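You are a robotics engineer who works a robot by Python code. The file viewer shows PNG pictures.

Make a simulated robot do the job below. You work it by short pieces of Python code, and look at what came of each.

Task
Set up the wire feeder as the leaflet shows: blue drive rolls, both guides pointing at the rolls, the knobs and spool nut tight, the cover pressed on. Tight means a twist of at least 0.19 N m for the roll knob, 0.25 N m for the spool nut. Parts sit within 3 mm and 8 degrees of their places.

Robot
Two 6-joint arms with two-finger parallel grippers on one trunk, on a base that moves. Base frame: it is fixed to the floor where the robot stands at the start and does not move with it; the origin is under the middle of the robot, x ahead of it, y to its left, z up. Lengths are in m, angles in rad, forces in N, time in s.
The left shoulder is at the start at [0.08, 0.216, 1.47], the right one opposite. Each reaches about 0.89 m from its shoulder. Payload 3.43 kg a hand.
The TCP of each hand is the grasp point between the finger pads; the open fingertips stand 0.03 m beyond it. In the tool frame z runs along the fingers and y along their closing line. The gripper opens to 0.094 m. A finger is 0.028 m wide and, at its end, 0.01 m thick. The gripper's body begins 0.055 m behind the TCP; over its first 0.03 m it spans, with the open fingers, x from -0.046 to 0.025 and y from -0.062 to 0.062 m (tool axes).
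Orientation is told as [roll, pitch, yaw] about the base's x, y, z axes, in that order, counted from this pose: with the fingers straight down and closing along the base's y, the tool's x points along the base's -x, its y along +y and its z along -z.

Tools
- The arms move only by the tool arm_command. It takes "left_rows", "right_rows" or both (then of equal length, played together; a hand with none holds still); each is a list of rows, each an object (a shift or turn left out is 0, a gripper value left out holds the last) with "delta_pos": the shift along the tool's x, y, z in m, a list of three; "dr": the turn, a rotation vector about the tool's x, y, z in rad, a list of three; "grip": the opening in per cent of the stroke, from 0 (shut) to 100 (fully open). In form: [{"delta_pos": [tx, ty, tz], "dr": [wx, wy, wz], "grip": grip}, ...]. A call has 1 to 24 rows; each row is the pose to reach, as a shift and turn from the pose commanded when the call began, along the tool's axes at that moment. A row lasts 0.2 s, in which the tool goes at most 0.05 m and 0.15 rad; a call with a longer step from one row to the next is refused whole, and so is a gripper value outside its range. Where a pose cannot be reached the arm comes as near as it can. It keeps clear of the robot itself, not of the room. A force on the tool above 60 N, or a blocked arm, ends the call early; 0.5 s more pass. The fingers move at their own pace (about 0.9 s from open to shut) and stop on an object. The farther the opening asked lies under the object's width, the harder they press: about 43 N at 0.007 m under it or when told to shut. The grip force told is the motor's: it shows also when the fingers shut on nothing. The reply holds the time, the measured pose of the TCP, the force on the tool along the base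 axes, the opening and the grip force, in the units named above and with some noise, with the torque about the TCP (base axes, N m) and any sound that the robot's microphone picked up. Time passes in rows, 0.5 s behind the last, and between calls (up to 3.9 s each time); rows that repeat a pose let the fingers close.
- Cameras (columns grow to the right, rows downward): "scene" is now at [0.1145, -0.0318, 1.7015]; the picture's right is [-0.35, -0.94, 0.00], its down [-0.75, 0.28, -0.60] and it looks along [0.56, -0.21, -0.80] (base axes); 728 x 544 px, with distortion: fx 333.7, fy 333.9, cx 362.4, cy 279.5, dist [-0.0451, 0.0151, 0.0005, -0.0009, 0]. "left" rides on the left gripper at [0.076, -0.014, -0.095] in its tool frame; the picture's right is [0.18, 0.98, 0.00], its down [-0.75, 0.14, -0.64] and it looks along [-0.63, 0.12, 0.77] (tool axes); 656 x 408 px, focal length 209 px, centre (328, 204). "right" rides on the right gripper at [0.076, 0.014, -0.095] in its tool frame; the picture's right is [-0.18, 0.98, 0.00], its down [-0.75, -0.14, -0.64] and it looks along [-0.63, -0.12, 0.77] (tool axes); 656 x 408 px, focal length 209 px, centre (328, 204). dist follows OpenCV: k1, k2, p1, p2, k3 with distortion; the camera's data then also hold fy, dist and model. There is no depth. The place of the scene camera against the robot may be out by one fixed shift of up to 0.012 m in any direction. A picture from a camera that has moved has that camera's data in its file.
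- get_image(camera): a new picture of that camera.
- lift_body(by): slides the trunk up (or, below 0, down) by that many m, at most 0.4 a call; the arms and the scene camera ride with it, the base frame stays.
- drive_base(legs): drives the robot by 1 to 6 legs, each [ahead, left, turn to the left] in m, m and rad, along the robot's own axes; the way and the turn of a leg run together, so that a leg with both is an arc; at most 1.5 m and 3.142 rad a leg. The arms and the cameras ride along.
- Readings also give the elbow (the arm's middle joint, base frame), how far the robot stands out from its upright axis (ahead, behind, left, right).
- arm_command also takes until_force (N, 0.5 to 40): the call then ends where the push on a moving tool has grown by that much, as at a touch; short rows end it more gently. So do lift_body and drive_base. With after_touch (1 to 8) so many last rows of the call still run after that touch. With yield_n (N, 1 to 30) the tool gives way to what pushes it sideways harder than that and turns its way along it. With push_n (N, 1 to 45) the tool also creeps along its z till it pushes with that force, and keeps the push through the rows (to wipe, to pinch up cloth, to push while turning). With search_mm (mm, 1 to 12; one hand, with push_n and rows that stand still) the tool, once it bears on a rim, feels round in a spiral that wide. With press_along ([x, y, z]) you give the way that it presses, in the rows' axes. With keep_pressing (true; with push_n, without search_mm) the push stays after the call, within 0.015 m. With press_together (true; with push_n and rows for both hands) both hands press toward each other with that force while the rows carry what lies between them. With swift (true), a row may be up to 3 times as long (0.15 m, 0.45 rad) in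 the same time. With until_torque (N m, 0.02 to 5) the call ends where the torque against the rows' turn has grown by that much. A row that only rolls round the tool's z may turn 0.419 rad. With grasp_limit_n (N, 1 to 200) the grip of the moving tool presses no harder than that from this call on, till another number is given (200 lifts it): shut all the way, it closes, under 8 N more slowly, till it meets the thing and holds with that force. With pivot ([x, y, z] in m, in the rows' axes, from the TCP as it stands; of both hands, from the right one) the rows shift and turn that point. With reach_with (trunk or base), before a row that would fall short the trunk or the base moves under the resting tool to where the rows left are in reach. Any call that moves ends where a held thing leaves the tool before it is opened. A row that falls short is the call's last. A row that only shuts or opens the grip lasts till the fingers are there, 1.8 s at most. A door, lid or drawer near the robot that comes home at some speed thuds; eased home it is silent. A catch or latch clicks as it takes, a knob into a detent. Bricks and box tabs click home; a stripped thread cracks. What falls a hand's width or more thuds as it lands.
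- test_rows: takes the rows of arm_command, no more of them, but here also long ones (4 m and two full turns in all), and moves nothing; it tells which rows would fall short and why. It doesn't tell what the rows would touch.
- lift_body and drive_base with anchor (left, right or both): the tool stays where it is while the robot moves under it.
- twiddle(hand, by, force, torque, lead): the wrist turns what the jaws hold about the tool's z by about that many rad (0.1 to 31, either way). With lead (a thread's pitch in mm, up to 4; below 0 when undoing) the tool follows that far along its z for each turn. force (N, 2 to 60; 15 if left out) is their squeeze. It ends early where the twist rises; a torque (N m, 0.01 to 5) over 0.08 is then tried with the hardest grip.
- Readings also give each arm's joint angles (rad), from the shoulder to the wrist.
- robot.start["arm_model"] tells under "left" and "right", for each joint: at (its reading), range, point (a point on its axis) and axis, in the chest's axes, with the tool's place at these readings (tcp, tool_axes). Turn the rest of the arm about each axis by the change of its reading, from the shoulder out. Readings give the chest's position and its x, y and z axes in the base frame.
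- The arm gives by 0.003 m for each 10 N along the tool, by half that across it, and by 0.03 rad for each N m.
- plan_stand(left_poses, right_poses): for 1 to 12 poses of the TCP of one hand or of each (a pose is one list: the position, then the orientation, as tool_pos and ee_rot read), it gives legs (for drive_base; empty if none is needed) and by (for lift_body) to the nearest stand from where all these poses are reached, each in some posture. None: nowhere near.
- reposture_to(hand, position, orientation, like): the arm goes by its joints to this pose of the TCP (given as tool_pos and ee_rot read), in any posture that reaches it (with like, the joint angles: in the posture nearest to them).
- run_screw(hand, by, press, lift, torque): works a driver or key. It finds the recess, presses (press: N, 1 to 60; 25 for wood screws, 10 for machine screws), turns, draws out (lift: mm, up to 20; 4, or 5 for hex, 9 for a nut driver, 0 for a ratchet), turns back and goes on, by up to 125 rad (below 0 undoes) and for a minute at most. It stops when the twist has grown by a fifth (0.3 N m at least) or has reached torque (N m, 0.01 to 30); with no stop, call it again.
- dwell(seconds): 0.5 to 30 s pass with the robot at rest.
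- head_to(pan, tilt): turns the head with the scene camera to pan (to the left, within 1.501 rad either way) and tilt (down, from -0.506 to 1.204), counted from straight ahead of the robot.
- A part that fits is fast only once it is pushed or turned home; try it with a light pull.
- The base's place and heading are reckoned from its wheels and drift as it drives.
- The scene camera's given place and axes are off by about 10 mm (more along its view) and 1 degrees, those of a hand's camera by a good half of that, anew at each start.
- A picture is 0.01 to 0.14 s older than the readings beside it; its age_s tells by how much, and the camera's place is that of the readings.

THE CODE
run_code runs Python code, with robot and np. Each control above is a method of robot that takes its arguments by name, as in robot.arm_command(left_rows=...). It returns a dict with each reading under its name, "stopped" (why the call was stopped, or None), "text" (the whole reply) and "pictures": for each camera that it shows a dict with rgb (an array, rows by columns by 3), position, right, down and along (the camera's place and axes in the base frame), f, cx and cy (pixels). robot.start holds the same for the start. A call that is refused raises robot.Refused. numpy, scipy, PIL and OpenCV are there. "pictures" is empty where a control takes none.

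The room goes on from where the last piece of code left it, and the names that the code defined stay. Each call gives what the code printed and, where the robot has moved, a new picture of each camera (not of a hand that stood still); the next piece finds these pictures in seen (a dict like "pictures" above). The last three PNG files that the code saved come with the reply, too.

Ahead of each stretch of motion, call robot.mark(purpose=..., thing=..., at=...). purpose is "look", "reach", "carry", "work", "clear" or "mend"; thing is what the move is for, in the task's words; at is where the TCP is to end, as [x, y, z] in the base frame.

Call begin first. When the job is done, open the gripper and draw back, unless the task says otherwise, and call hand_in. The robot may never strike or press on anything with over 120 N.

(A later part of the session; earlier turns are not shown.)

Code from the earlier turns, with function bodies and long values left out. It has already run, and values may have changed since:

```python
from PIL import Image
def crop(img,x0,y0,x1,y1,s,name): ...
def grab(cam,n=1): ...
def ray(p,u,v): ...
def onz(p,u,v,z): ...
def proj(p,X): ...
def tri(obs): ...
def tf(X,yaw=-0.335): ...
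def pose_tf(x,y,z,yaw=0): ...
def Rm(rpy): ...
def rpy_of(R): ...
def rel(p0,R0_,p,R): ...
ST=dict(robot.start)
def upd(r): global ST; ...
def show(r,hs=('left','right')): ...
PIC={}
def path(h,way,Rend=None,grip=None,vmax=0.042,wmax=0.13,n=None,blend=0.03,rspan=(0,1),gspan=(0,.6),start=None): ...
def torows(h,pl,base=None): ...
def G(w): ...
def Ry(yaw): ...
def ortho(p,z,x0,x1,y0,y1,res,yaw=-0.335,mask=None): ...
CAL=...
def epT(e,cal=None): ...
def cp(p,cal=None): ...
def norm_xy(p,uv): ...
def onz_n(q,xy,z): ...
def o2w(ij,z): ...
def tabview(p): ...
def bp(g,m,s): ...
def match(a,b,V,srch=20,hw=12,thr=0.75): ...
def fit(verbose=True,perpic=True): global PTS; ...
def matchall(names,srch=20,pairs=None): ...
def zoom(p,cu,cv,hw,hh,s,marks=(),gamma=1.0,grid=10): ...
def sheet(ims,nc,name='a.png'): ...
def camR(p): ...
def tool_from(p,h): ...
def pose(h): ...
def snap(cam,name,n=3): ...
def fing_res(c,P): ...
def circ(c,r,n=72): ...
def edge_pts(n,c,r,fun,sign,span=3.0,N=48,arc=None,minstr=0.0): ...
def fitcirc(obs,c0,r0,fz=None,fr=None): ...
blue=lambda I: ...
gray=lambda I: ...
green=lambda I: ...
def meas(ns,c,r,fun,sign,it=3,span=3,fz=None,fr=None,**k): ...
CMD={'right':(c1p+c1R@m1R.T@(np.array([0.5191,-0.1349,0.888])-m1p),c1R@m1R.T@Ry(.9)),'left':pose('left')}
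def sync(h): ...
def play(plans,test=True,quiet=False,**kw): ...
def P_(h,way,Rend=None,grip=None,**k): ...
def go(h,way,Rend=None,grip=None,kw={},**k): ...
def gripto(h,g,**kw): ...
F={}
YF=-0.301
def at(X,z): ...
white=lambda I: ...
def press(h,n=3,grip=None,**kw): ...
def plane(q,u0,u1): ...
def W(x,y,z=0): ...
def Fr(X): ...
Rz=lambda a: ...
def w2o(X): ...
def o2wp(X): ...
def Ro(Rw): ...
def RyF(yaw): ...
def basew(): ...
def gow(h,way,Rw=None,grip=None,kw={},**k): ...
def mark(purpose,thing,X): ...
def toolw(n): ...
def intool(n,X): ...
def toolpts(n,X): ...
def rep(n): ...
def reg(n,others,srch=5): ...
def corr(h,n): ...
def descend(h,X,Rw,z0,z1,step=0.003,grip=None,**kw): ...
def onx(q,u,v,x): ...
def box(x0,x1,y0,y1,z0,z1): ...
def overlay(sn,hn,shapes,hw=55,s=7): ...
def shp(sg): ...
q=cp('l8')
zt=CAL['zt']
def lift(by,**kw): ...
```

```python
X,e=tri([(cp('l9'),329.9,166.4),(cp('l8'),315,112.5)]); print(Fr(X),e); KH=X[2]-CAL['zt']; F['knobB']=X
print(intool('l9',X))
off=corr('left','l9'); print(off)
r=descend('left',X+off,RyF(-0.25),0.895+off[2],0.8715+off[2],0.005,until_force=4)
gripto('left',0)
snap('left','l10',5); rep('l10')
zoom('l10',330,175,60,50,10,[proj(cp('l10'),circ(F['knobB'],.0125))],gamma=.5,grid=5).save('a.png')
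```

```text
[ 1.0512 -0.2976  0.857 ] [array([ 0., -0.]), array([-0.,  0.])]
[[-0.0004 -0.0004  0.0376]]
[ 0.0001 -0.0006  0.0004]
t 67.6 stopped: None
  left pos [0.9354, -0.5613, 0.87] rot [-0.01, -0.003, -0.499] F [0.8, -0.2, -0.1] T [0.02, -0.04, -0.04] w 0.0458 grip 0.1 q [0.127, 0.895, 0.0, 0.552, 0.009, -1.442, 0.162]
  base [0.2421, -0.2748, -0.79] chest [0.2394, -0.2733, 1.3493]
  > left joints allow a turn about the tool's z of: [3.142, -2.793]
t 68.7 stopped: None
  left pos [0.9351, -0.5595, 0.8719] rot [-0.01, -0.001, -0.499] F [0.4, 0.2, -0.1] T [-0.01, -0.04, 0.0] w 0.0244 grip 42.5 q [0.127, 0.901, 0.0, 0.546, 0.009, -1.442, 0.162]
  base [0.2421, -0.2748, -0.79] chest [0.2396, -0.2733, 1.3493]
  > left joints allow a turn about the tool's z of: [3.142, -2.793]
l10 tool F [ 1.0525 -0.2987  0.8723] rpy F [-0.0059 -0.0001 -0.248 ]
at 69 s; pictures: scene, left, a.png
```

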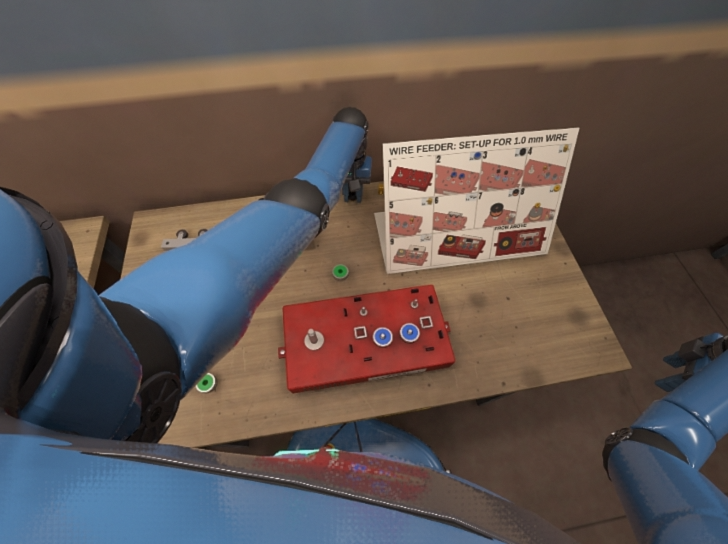

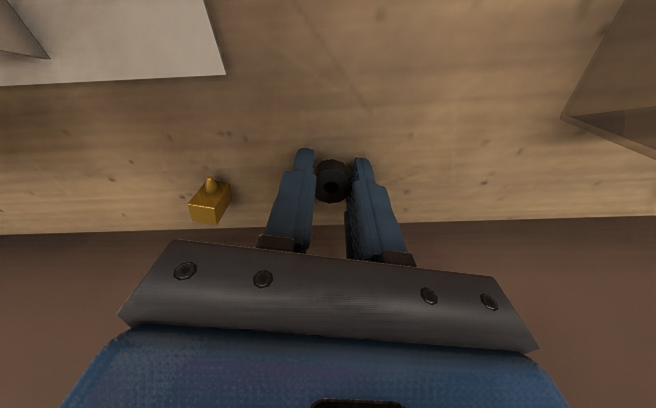

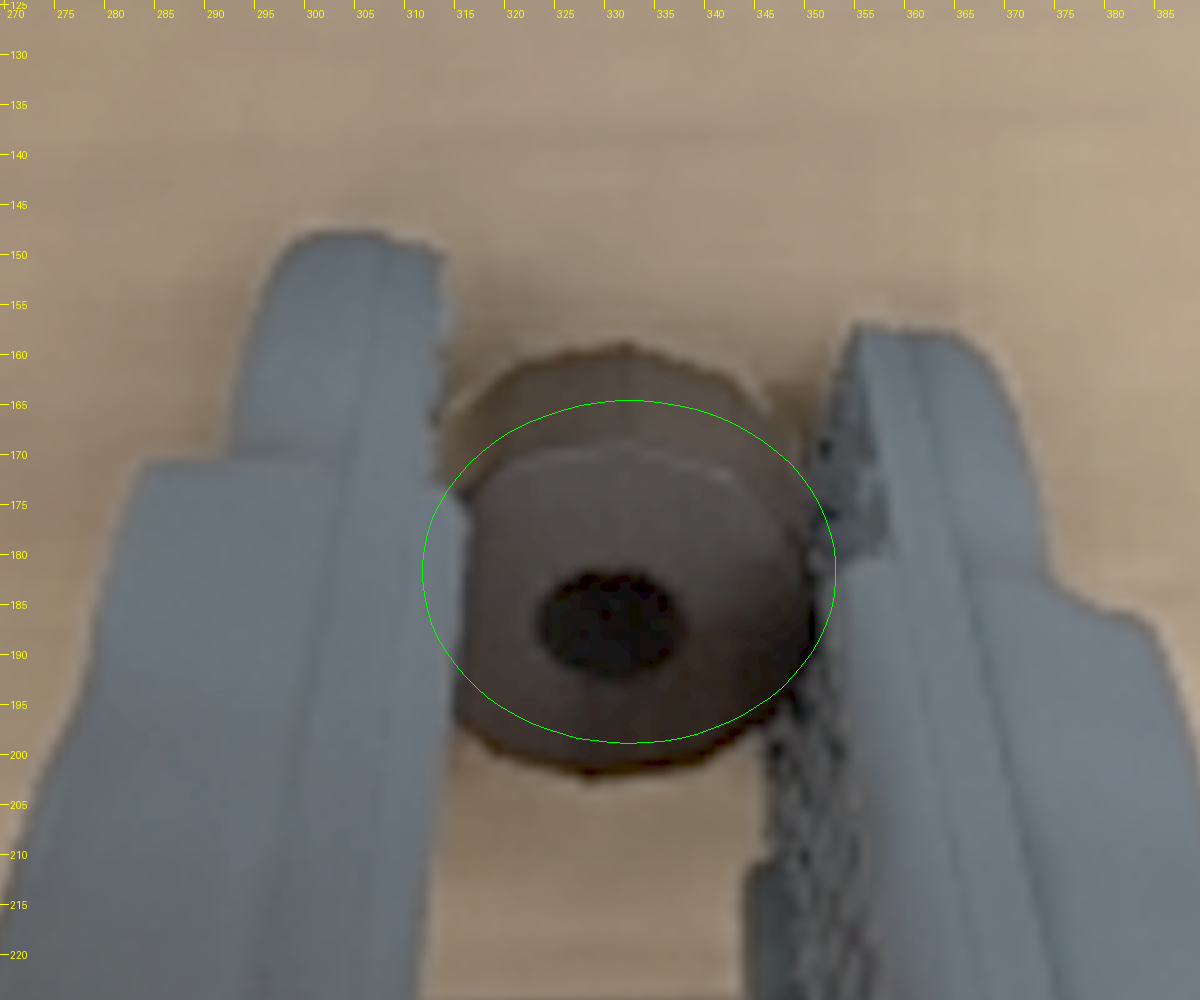

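```python
def heldpt(n,u,v,ztool):
    q=cp(n); t,R=toolw(n); d=ray(q,u,v)@R; p=(q['position']-t)@R; return p+d*(ztool-p[2])/d[2]
print(heldpt('l10',330.6,187,0.0134),heldpt('l10',330.6,187,0.015))
SR=at(F['rollR'],0.9087)+W(0.0001,-0.0006); SL=at(F['discL'],0.9087)
mark('carry','roll knob',at(SR,0.945))
r=lift(0.12)
if not r['stopped']:
    gow('left',[W(0.99,-0.255,0.995),W(0.80,-0.25,0.99),at(SR,0.975),at(SR,0.958)],RyF(1.2),grip=0,gspan=(0,1),blend=0.05,vmax=0.036,rspan=(.25,.97),wmax=0.145)
    snap('left','l11',5); reg('l11',['l7','s8','r0','r13']); rep('l11')
    q=cp('l11')
    zoom('l11',330,165,70,60,9,[proj(q,circ(SR,.0163)),proj(q,circ(SL,.0163))],gamma=.6,grid=5).save('a.png')
```

```text
[-0.0004  0.0001  0.0134] [-0.0015  0.0003  0.015 ]
t 70.8 stopped: None
  left pos [0.9354, -0.5603, 0.9907] rot [-0.01, -0.001, -0.499] F [0.4, 0.0, 0.8] T [-0.01, 0.0, -0.01] w 0.0244 grip 43.3 q [0.127, 0.894, 0.0, 0.557, 0.009, -1.447, 0.162]
  base [0.2421, -0.2748, -0.79] chest [0.2399, -0.275, 1.467]
t 74.4 stopped: None
  left pos [0.5112, -0.5087, 0.956] rot [-0.006, 0.008, 0.956] F [0.3, -0.2, -1.0] T [0.0, 0.04, 0.0] w 0.0246 grip 43.3 q [-0.595, -0.051, 0.0, 1.916, 0.003, -1.855, 2.342]
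  base [0.2421, -0.2748, -0.79] chest [0.2397, -0.2748, 1.467]
  > left joints allow a turn about the tool's z of: [5.236, -0.524]
l11 matches [6, 14, 18, 10] corr [-0.0003 -0.0001  0.0002 -0.0009 -0.0012 -0.0009] zt 0.8386
l11 tool F [ 0.6264 -0.3541  0.9568] rpy F [-0.0022  0.0101  1.2076]
at 74 s; pictures: scene, right, left, a.png
```

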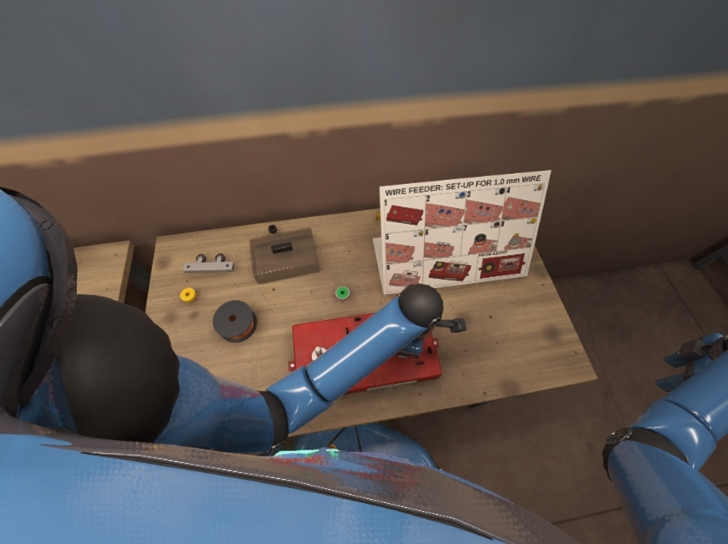

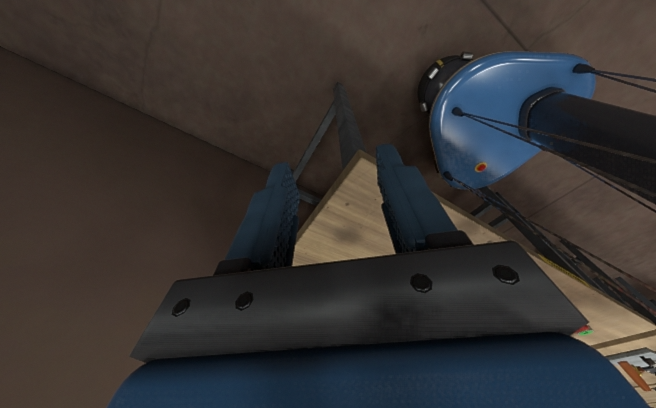

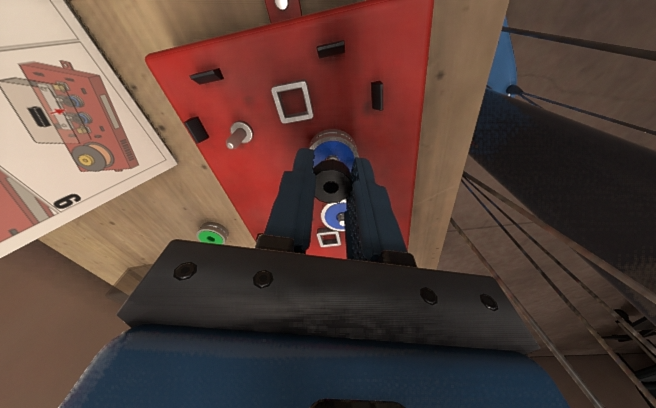

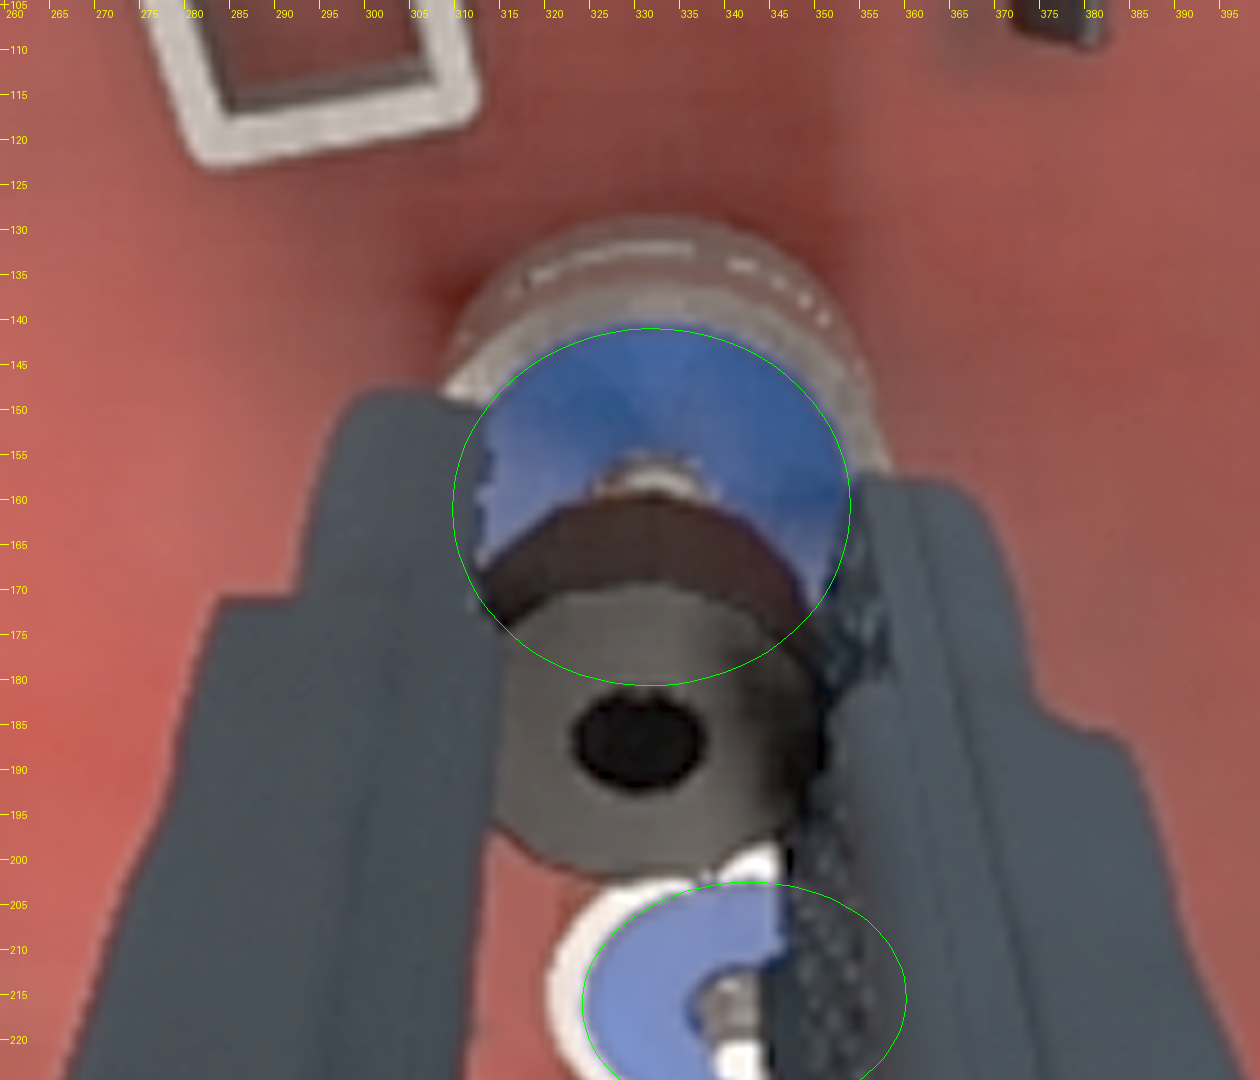

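```python
c,r_,e=meas(['l11'],SR,0.0163,blue,-1,fz=0.9087,fr=0.0163,arc=(YF-np.pi/2-1.2,YF-np.pi/2+0.6),N=20); print(Fr(c),e)
SR=W(0.6260,-0.3520,0.9087)
kb=toolpts('l11',[-0.0006,0.0001,0.0318])[0]; print(Fr(kb))
tg=o2wp(CMD['left'][0])+(SR-kb)*[1,1,0]; z0=tg[2]
gow('left',[at(tg,z0-0.002)],RyF(1.2),kw=dict(quiet=True),n=2)
r=descend('left',tg,RyF(1.2),z0-0.002,0.938,0.002,until_force=4)
snap('left','l12',5); rep('l12'); q=cp('l12')
zoom('l12',330,175,60,50,9,[proj(q,circ(SR,.0163))],gamma=.6,grid=5).save('a.png')
```

```text
[ 0.6259 -0.352   0.9087] 0.007243996129286423
[ 0.6265 -0.3538  0.925 ]
(resynced left)
t 76.7 stopped: stopped in row 6 (left hand): the force on the tool changed by as much as was asked; the commanded pose now lies on the row's line, as far along as the tool got
  left pos [0.509, -0.5057, 0.9459] rot [-0.006, 0.006, 0.955] F [0.4, 1.5, -4.8] T [0.0, -0.08, 0.01] w 0.0241 grip 42.8 q [-0.599, -0.061, 0.0, 1.894, 0.0, -1.824, 2.344]
  base [0.2421, -0.2748, -0.79] chest [0.2398, -0.2747, 1.4669]
  > left joints allow a turn about the tool's z of: [5.236, -0.524]
l12 tool F [ 0.6239 -0.3518  0.9462] rpy F [-0.0028  0.0061  1.2063]
at 77 s; pictures: scene, left, a.png
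```

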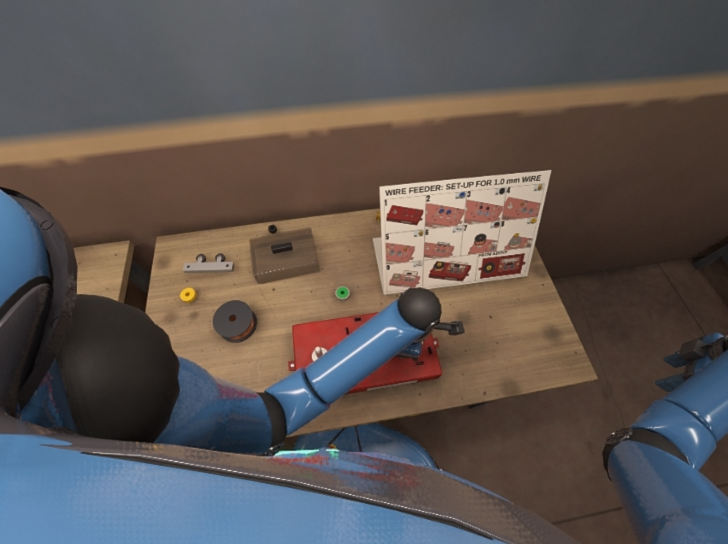

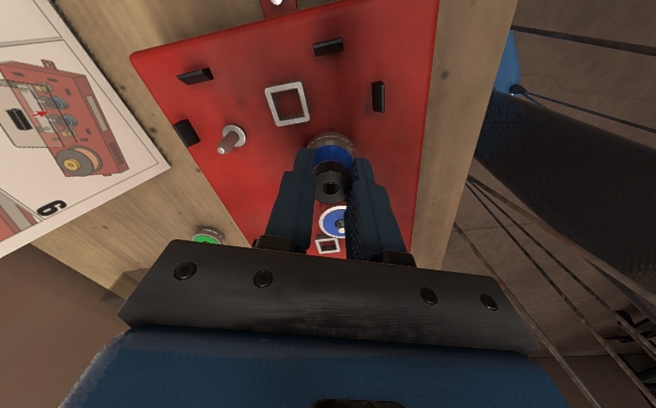

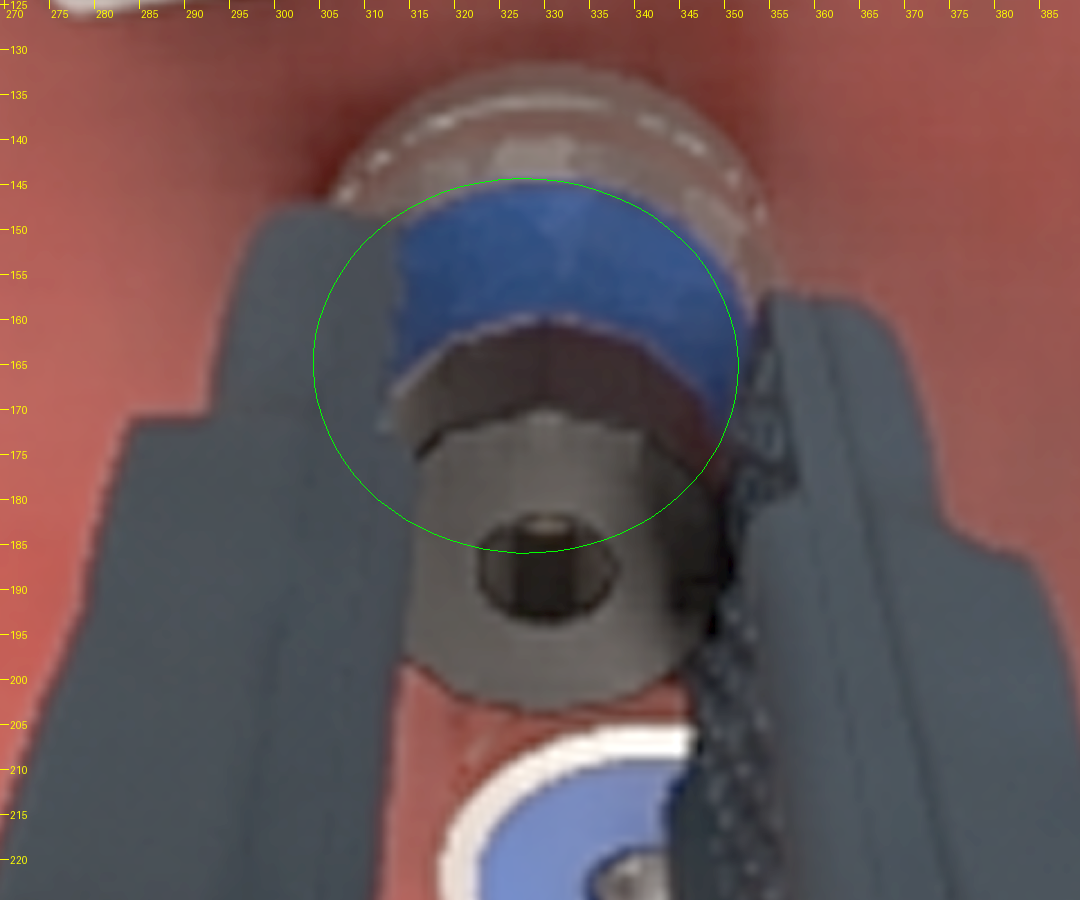

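```python
mark('work','roll knob',at(SR,0.941))
z_a=ST['left_tool_pos'][2]
rows=[{'dr':[0,0,float(a)]} for a in np.r_[0.2,np.arange(0.55,5.0,0.4),5.15]]
r=upd(robot.arm_command(left_rows=rows,push_n=4,until_torque=0.12)); sync('left'); show(r,('left',))
snap('left','l13',3); rep('l13'); q=cp('l13')
zoom('l13',330,175,60,50,9,[proj(q,circ(SR,.0163))],gamma=.6,grid=5).save('a.png')
```

```text
t 80.6 stopped: None
  left pos [0.5112, -0.5067, 0.9433] rot [0.001, 0.004, 2.083] F [3.6, 1.2, 2.8] T [-0.01, -0.02, 0.03] w 0.0241 grip 42.8 q [-0.597, -0.058, 0.0, 1.885, -0.002, -1.824, -2.813]
  base [0.2421, -0.2748, -0.79] chest [0.2401, -0.2728, 1.4678]
  > left joints allow a turn about the tool's z of: [0.175, -5.76]
l13 tool F [ 0.6266 -0.3538  0.9462] rpy F [0.0025 0.0079 2.3341]
at 81 s; pictures: scene, left, a.png
```

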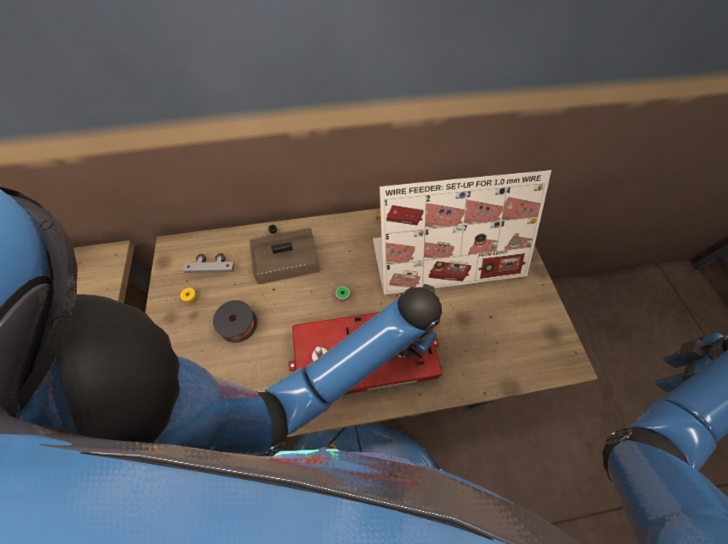

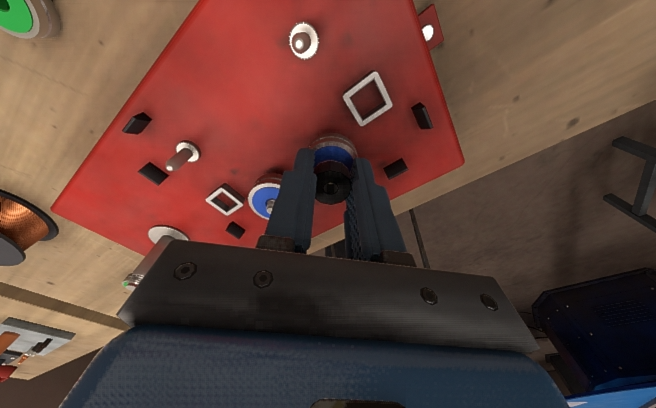

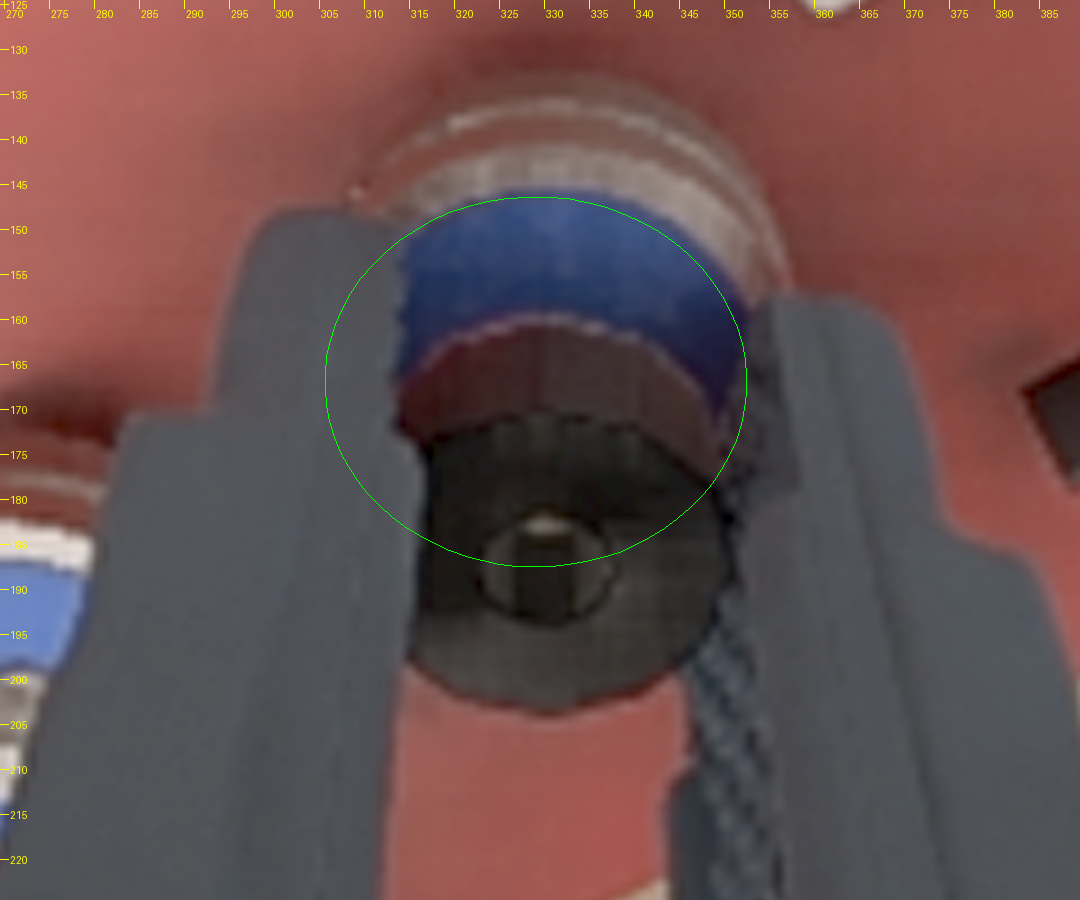

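```python
r=upd(robot.twiddle(hand='left',by=28,force=15,torque=0.25,lead=1.25)); sync('left'); show(r,('left',))
snap('left','l14',3); rep('l14'); q=cp('l14')
zoom('l14',330,175,60,50,9,[proj(q,circ(SR,.0163))],gamma=.6,grid=5).save('a.png')
```

```text
t 138.7 stopped: None
  left pos [0.5109, -0.5056, 0.9427] rot [0.002, -0.001, 2.256] F [0.0, -0.2, -0.3] T [0.01, -0.03, 0.03] w 0.039 grip 0.2 q [-0.593, -0.056, 0.0, 1.878, 0.003, -1.822, -2.644]
  base [0.2421, -0.2748, -0.79] chest [0.2399, -0.2741, 1.468]
  > fingers rolled: 15.533
  > strokes: 6
l14 tool F [ 0.6267 -0.3529  0.9419] rpy F [ 0.0041 -0.0009  2.5054]
at 139 s; pictures: scene, left, a.png
```

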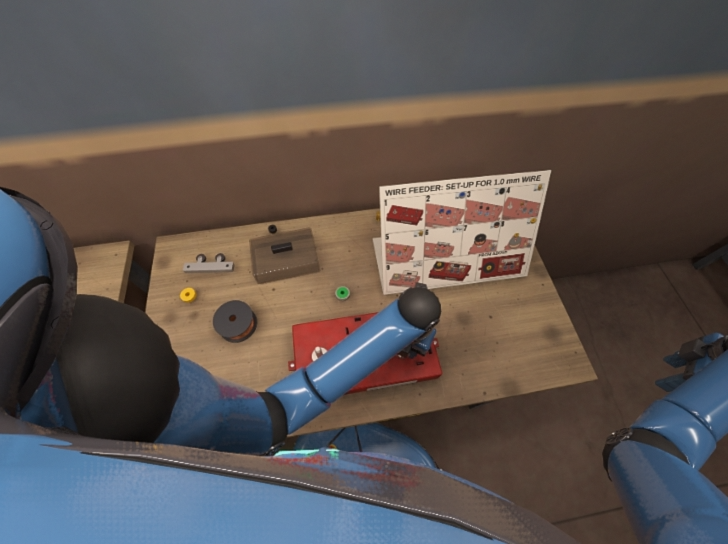

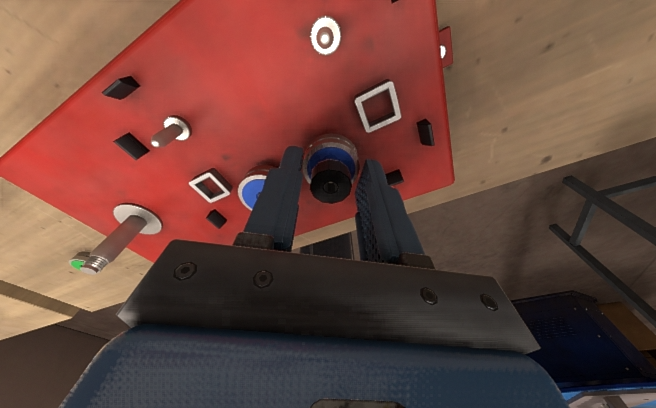

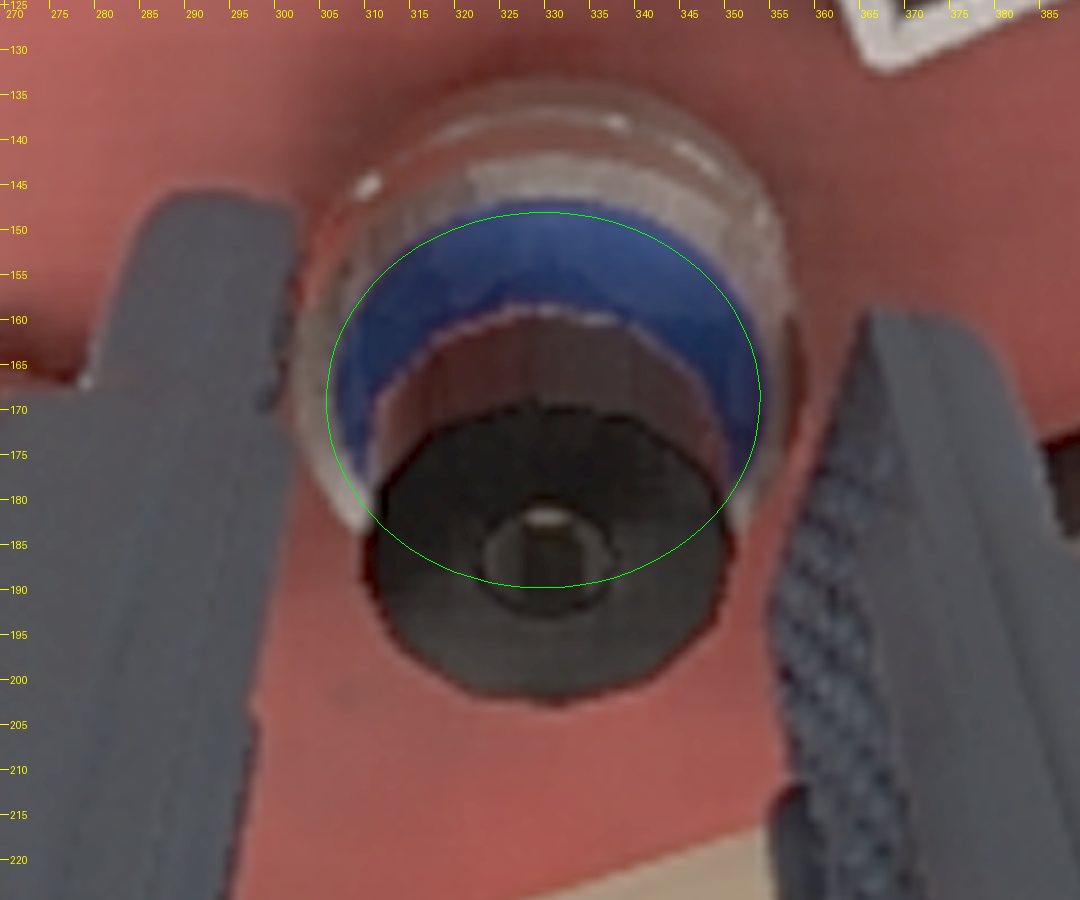

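```python
print([l for l in r['text'].split('\n') if not l.startswith(('left_','right_'))])
r=upd(robot.twiddle(hand='left',by=12,force=15,torque=0.25,lead=1.25)); sync('left'); show(r,('left',))
print([l for l in r['text'].split('\n') if not l.startswith(('left_','right_'))])
snap('left','l15',3); rep('l15'); q=cp('l15')
zoom('l15',330,175,60,50,9,[proj(q,circ(SR,.0163))],gamma=.6,grid=5).save('a.png')
```

```text
['time: 138.7', 'trunk travel left (down, up): [-0.8, 0.04]', 'robot x, y, heading: [0.2421, -0.2748, -0.79]', 'stands out: [0.547, 0.36, 0.377, 0.62]', 'chest position: [0.2399, -0.2741, 1.468]', 'chest axes: [[0.7037, -0.7105, -0.0002], [0.7105, 0.7037, 0.0001], [0.0001, -0.0002, 1.0]]', 'head pan, tilt: [0.351, 1.079]', 'fingers rolled: 15.533', 'strokes: 6']
t 172.9 stopped: the twist at the wrist rose to the torque asked for
  left pos [0.5112, -0.5061, 0.9407] rot [-0.003, -0.014, 2.915] F [-0.2, 0.2, 0.2] T [0.0, 0.01, -0.01] w 0.0385 grip 0.1 q [-0.586, -0.054, 0.0, 1.869, 0.012, -1.824, -1.988]
  base [0.2421, -0.2748, -0.79] chest [0.2399, -0.2741, 1.468]
  > fingers rolled: 5.585
  > strokes: 4
['time: 172.9', 'trunk travel left (down, up): [-0.8, 0.04]', 'robot x, y, heading: [0.2421, -0.2748, -0.79]', 'stands out: [0.547, 0.36, 0.377, 0.62]', 'chest position: [0.2399, -0.2741, 1.468]', 'chest axes: [[0.7037, -0.7105, -0.0002], [0.7105, 0.7037, 0.0001], [0.0001, -0.0002, 1.0]]', 'head pan, tilt: [0.351, 1.079]', 'fingers rolled: 5.585', 'strokes: 4', 'stopped: the twist at the wrist rose to the torque asked for']
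l15 tool F [ 0.6278 -0.3533  0.9405] rpy F [ 0.0009 -0.0124 -3.1162]
at 173 s; pictures: scene, left, a.png
```

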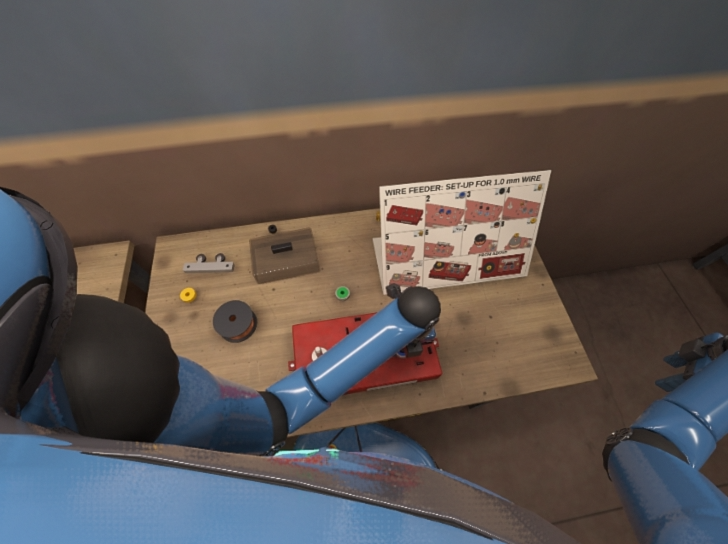

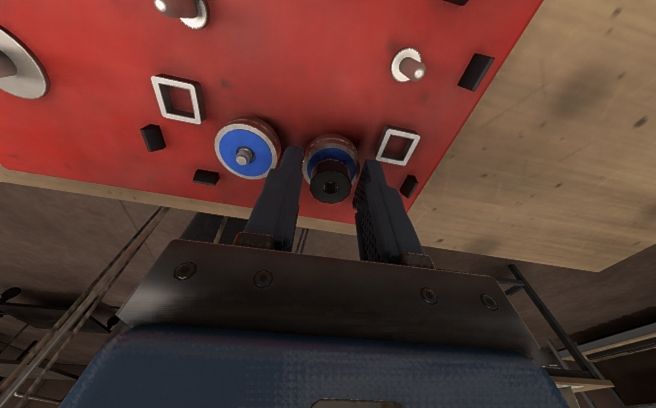

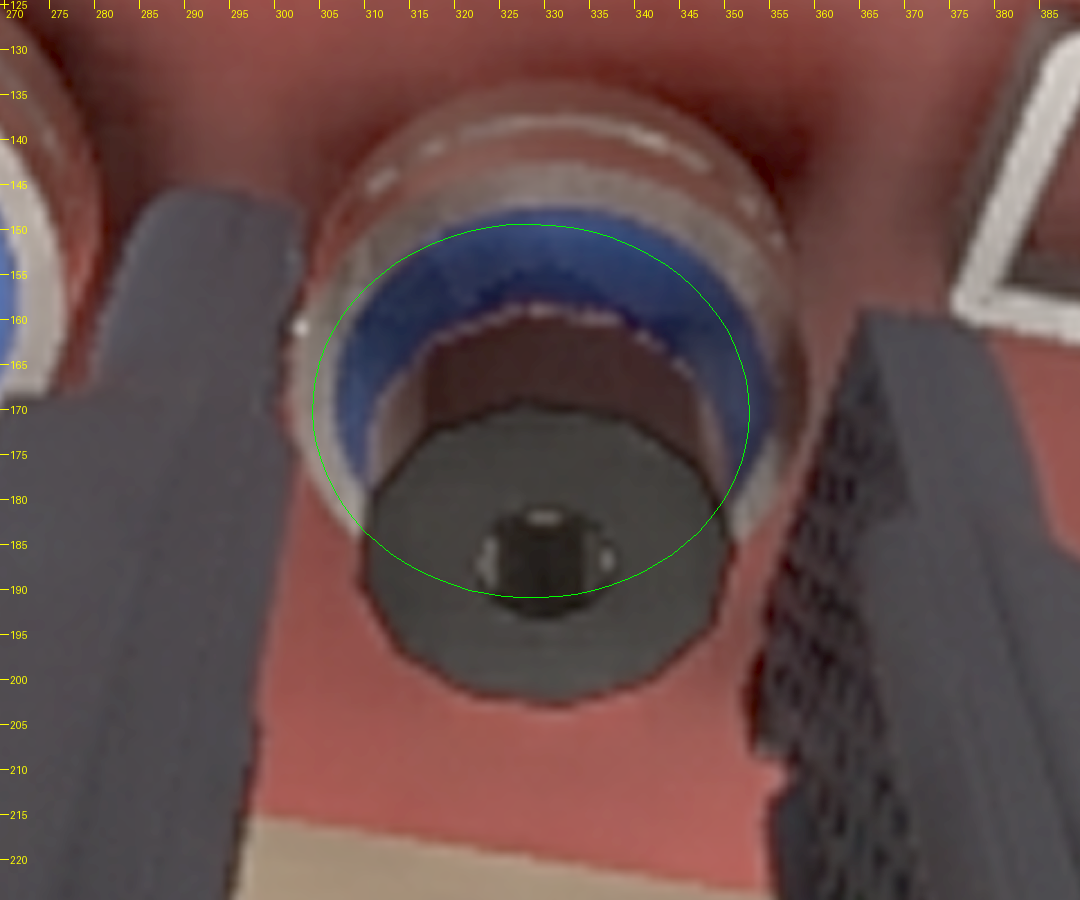

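```python
X,e=tri([(cp('s0'),408,134),(cp('s8'),297,137.5)]); print('wall mark',Fr(X),e)
X,e=tri([(cp('s0'),427,134),(cp('s8'),320,135)]); print('wall mark',Fr(X),e)
X,e=tri([(cp('l8'),503.3,110.7),(cp('s8'),273,228.6)]); print('knobA',Fr(X),e)
F['knobA']=onz(cp('l8'),503.3,110.7,0.857); print(Fr(F['knobA']))
mark('reach','second roll knob',at(F['knobA'],0.871))
c0=o2wp(CMD['left'][0])
r=gow('left',[at(c0,0.985),W(0.78,-0.23,0.995),W(1.0,-0.075,1.0),at(F['knobA'],1.0)+W(-0.012,0)],RyF(-0.1),G(0.046),blend=0.03,rspan=(.06,1),gspan=(.15,1),wmax=0.148)
if r and not r['stopped']:
    r=lift(-0.07)
    snap('left','l16',5); reg('l16',['l8','l9','l2','s8']); rep('l16')
    zoom('l16',330,150,70,60,9,[proj(cp('l16'),circ(F['knobA'],.0125))],gamma=.6,grid=5).save('a.png')
```

```text
wall mark [ 1.1277 -0.1751  1.1174] [array([-0.1, -0.2]), array([0.2, 0.2])]
wall mark [ 1.1162 -0.2324  1.1252] [array([-0.3, -0.5]), array([0.6, 0.7])]
knobA [ 1.0649 -0.0551  0.857 ] [array([-0.8, -1.1]), array([-0.4, -0.5])]
[ 1.0664 -0.0534  0.857 ]
t 178.2 stopped: None
  left pos [0.9976, -0.3206, 1.0011] rot [0.001, 0.004, -0.343] F [0.4, 0.2, 0.3] T [0.04, -0.02, -0.04] w 0.0464 grip 0.0 q [0.536, 0.646, 0.0, 1.058, -0.002, -1.709, -0.091]
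  base [0.2421, -0.2748, -0.79] chest [0.2401, -0.2739, 1.468]
  > left joints allow a turn about the tool's z of: [2.793, -2.967]
t 179.6 stopped: None
  left pos [0.9985, -0.3213, 0.932] rot [0.001, 0.004, -0.348] F [-0.3, -0.3, -0.6] T [0.0, -0.01, 0.0] w 0.0464 grip 0.1 q [0.536, 0.646, 0.0, 1.058, -0.002, -1.707, -0.093]
  base [0.2421, -0.2748, -0.79] chest [0.2398, -0.2743, 1.3969]
l16 matches [32, 12, 20, 54] corr [-0.0006 -0.0006 -0.0002  0.001  -0.0009  0.0002] zt 0.8387
l16 tool F [ 1.0525 -0.0521  0.9318] rpy F [ 0.0025  0.0064 -0.0968]
at 180 s; pictures: scene, right, left, a.png
```

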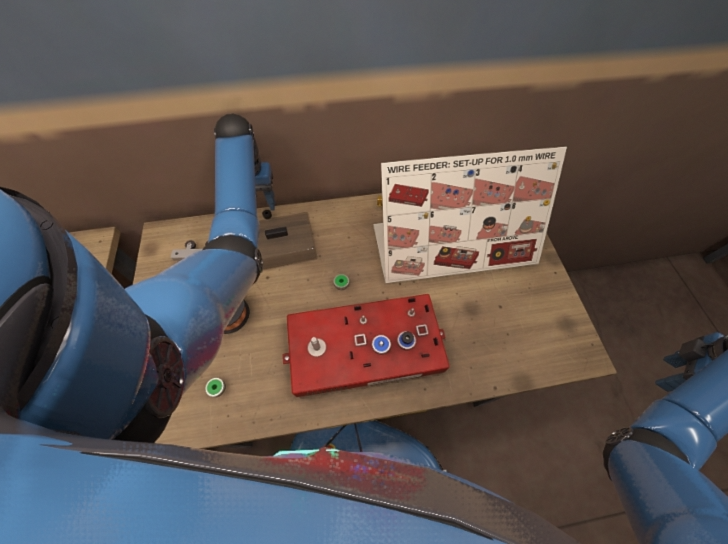

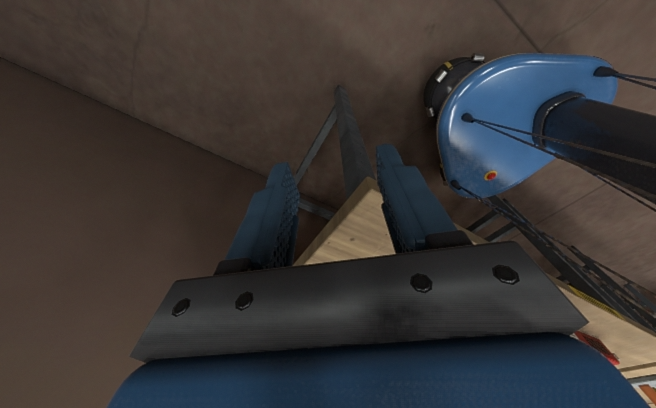

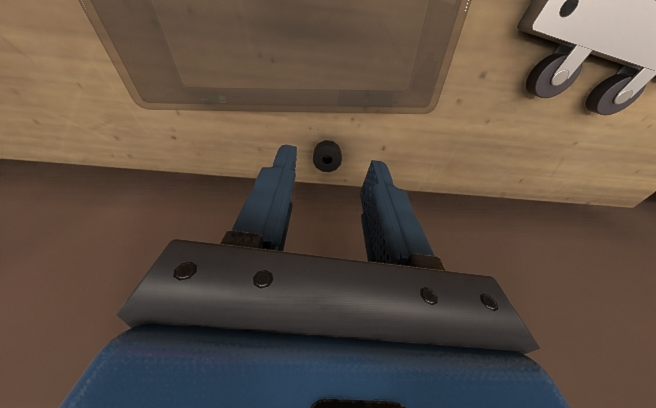

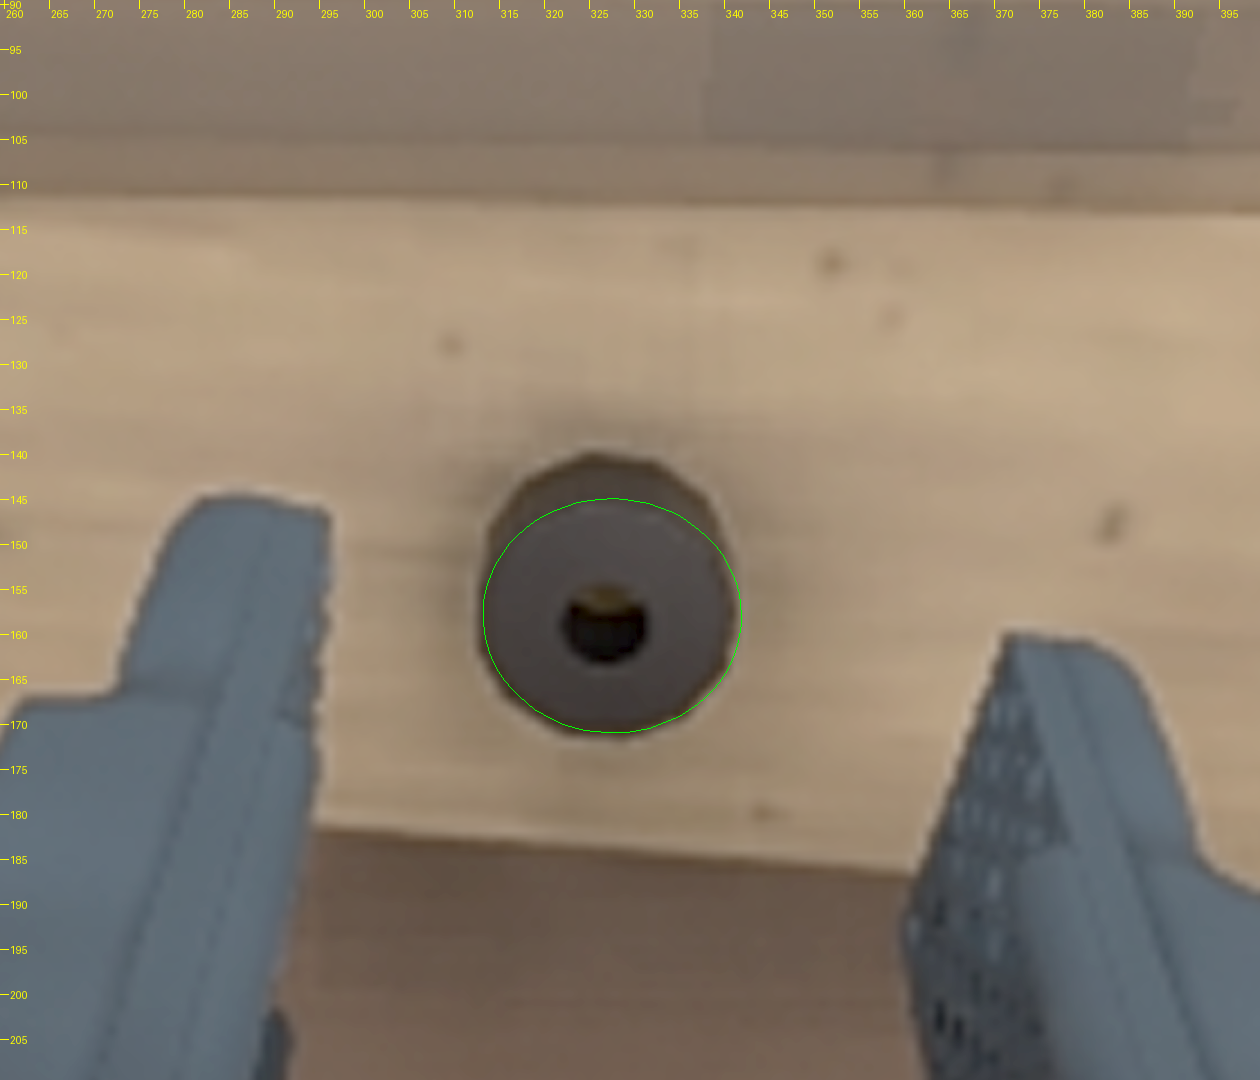

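```python
X=onz(cp('l16'),326.7,158.8,0.8571); print(Fr(X)); F['knobA']=X
off=corr('left','l16'); print(off)
r=gow('left',[at(X,0.91)+off,at(X,0.8712)+off],RyF(0.0),kw=dict(until_force=4),vmax=0.006,blend=0.015,rspan=(0,.5))
snap('left','l17',3); rep('l17'); print(heldpt('l17',330.3,186,0.0135))
zoom('l17',330,175,60,50,9,[proj(cp('l17'),circ(X,.0125)),proj(cp('l17'),toolpts('l17',[0,0,.014]))],gamma=.6,grid=5).save('a.png')
```

```text
[ 1.0666 -0.0542  0.8571]
[ 0.0013 -0.002  -0.0018]
t 182.9 stopped: None
  left pos [1.0098, -0.3258, 0.871] rot [-0.001, 0.004, -0.247] F [0.1, 0.4, 0.4] T [-0.02, 0.02, -0.01] w 0.0464 grip 0.2 q [0.532, 0.737, 0.0, 0.698, 0.0, -1.438, 0.01]
  base [0.2421, -0.2748, -0.79] chest [0.2396, -0.2743, 1.3969]
  > left joints allow a turn about the tool's z of: [2.967, -2.967]
l17 tool F [ 1.0645 -0.0536  0.8716] rpy F [0.0053 0.0054 0.0043]
[ 0.0003 -0.0004  0.0135]
at 183 s; pictures: scene, left, a.png
```

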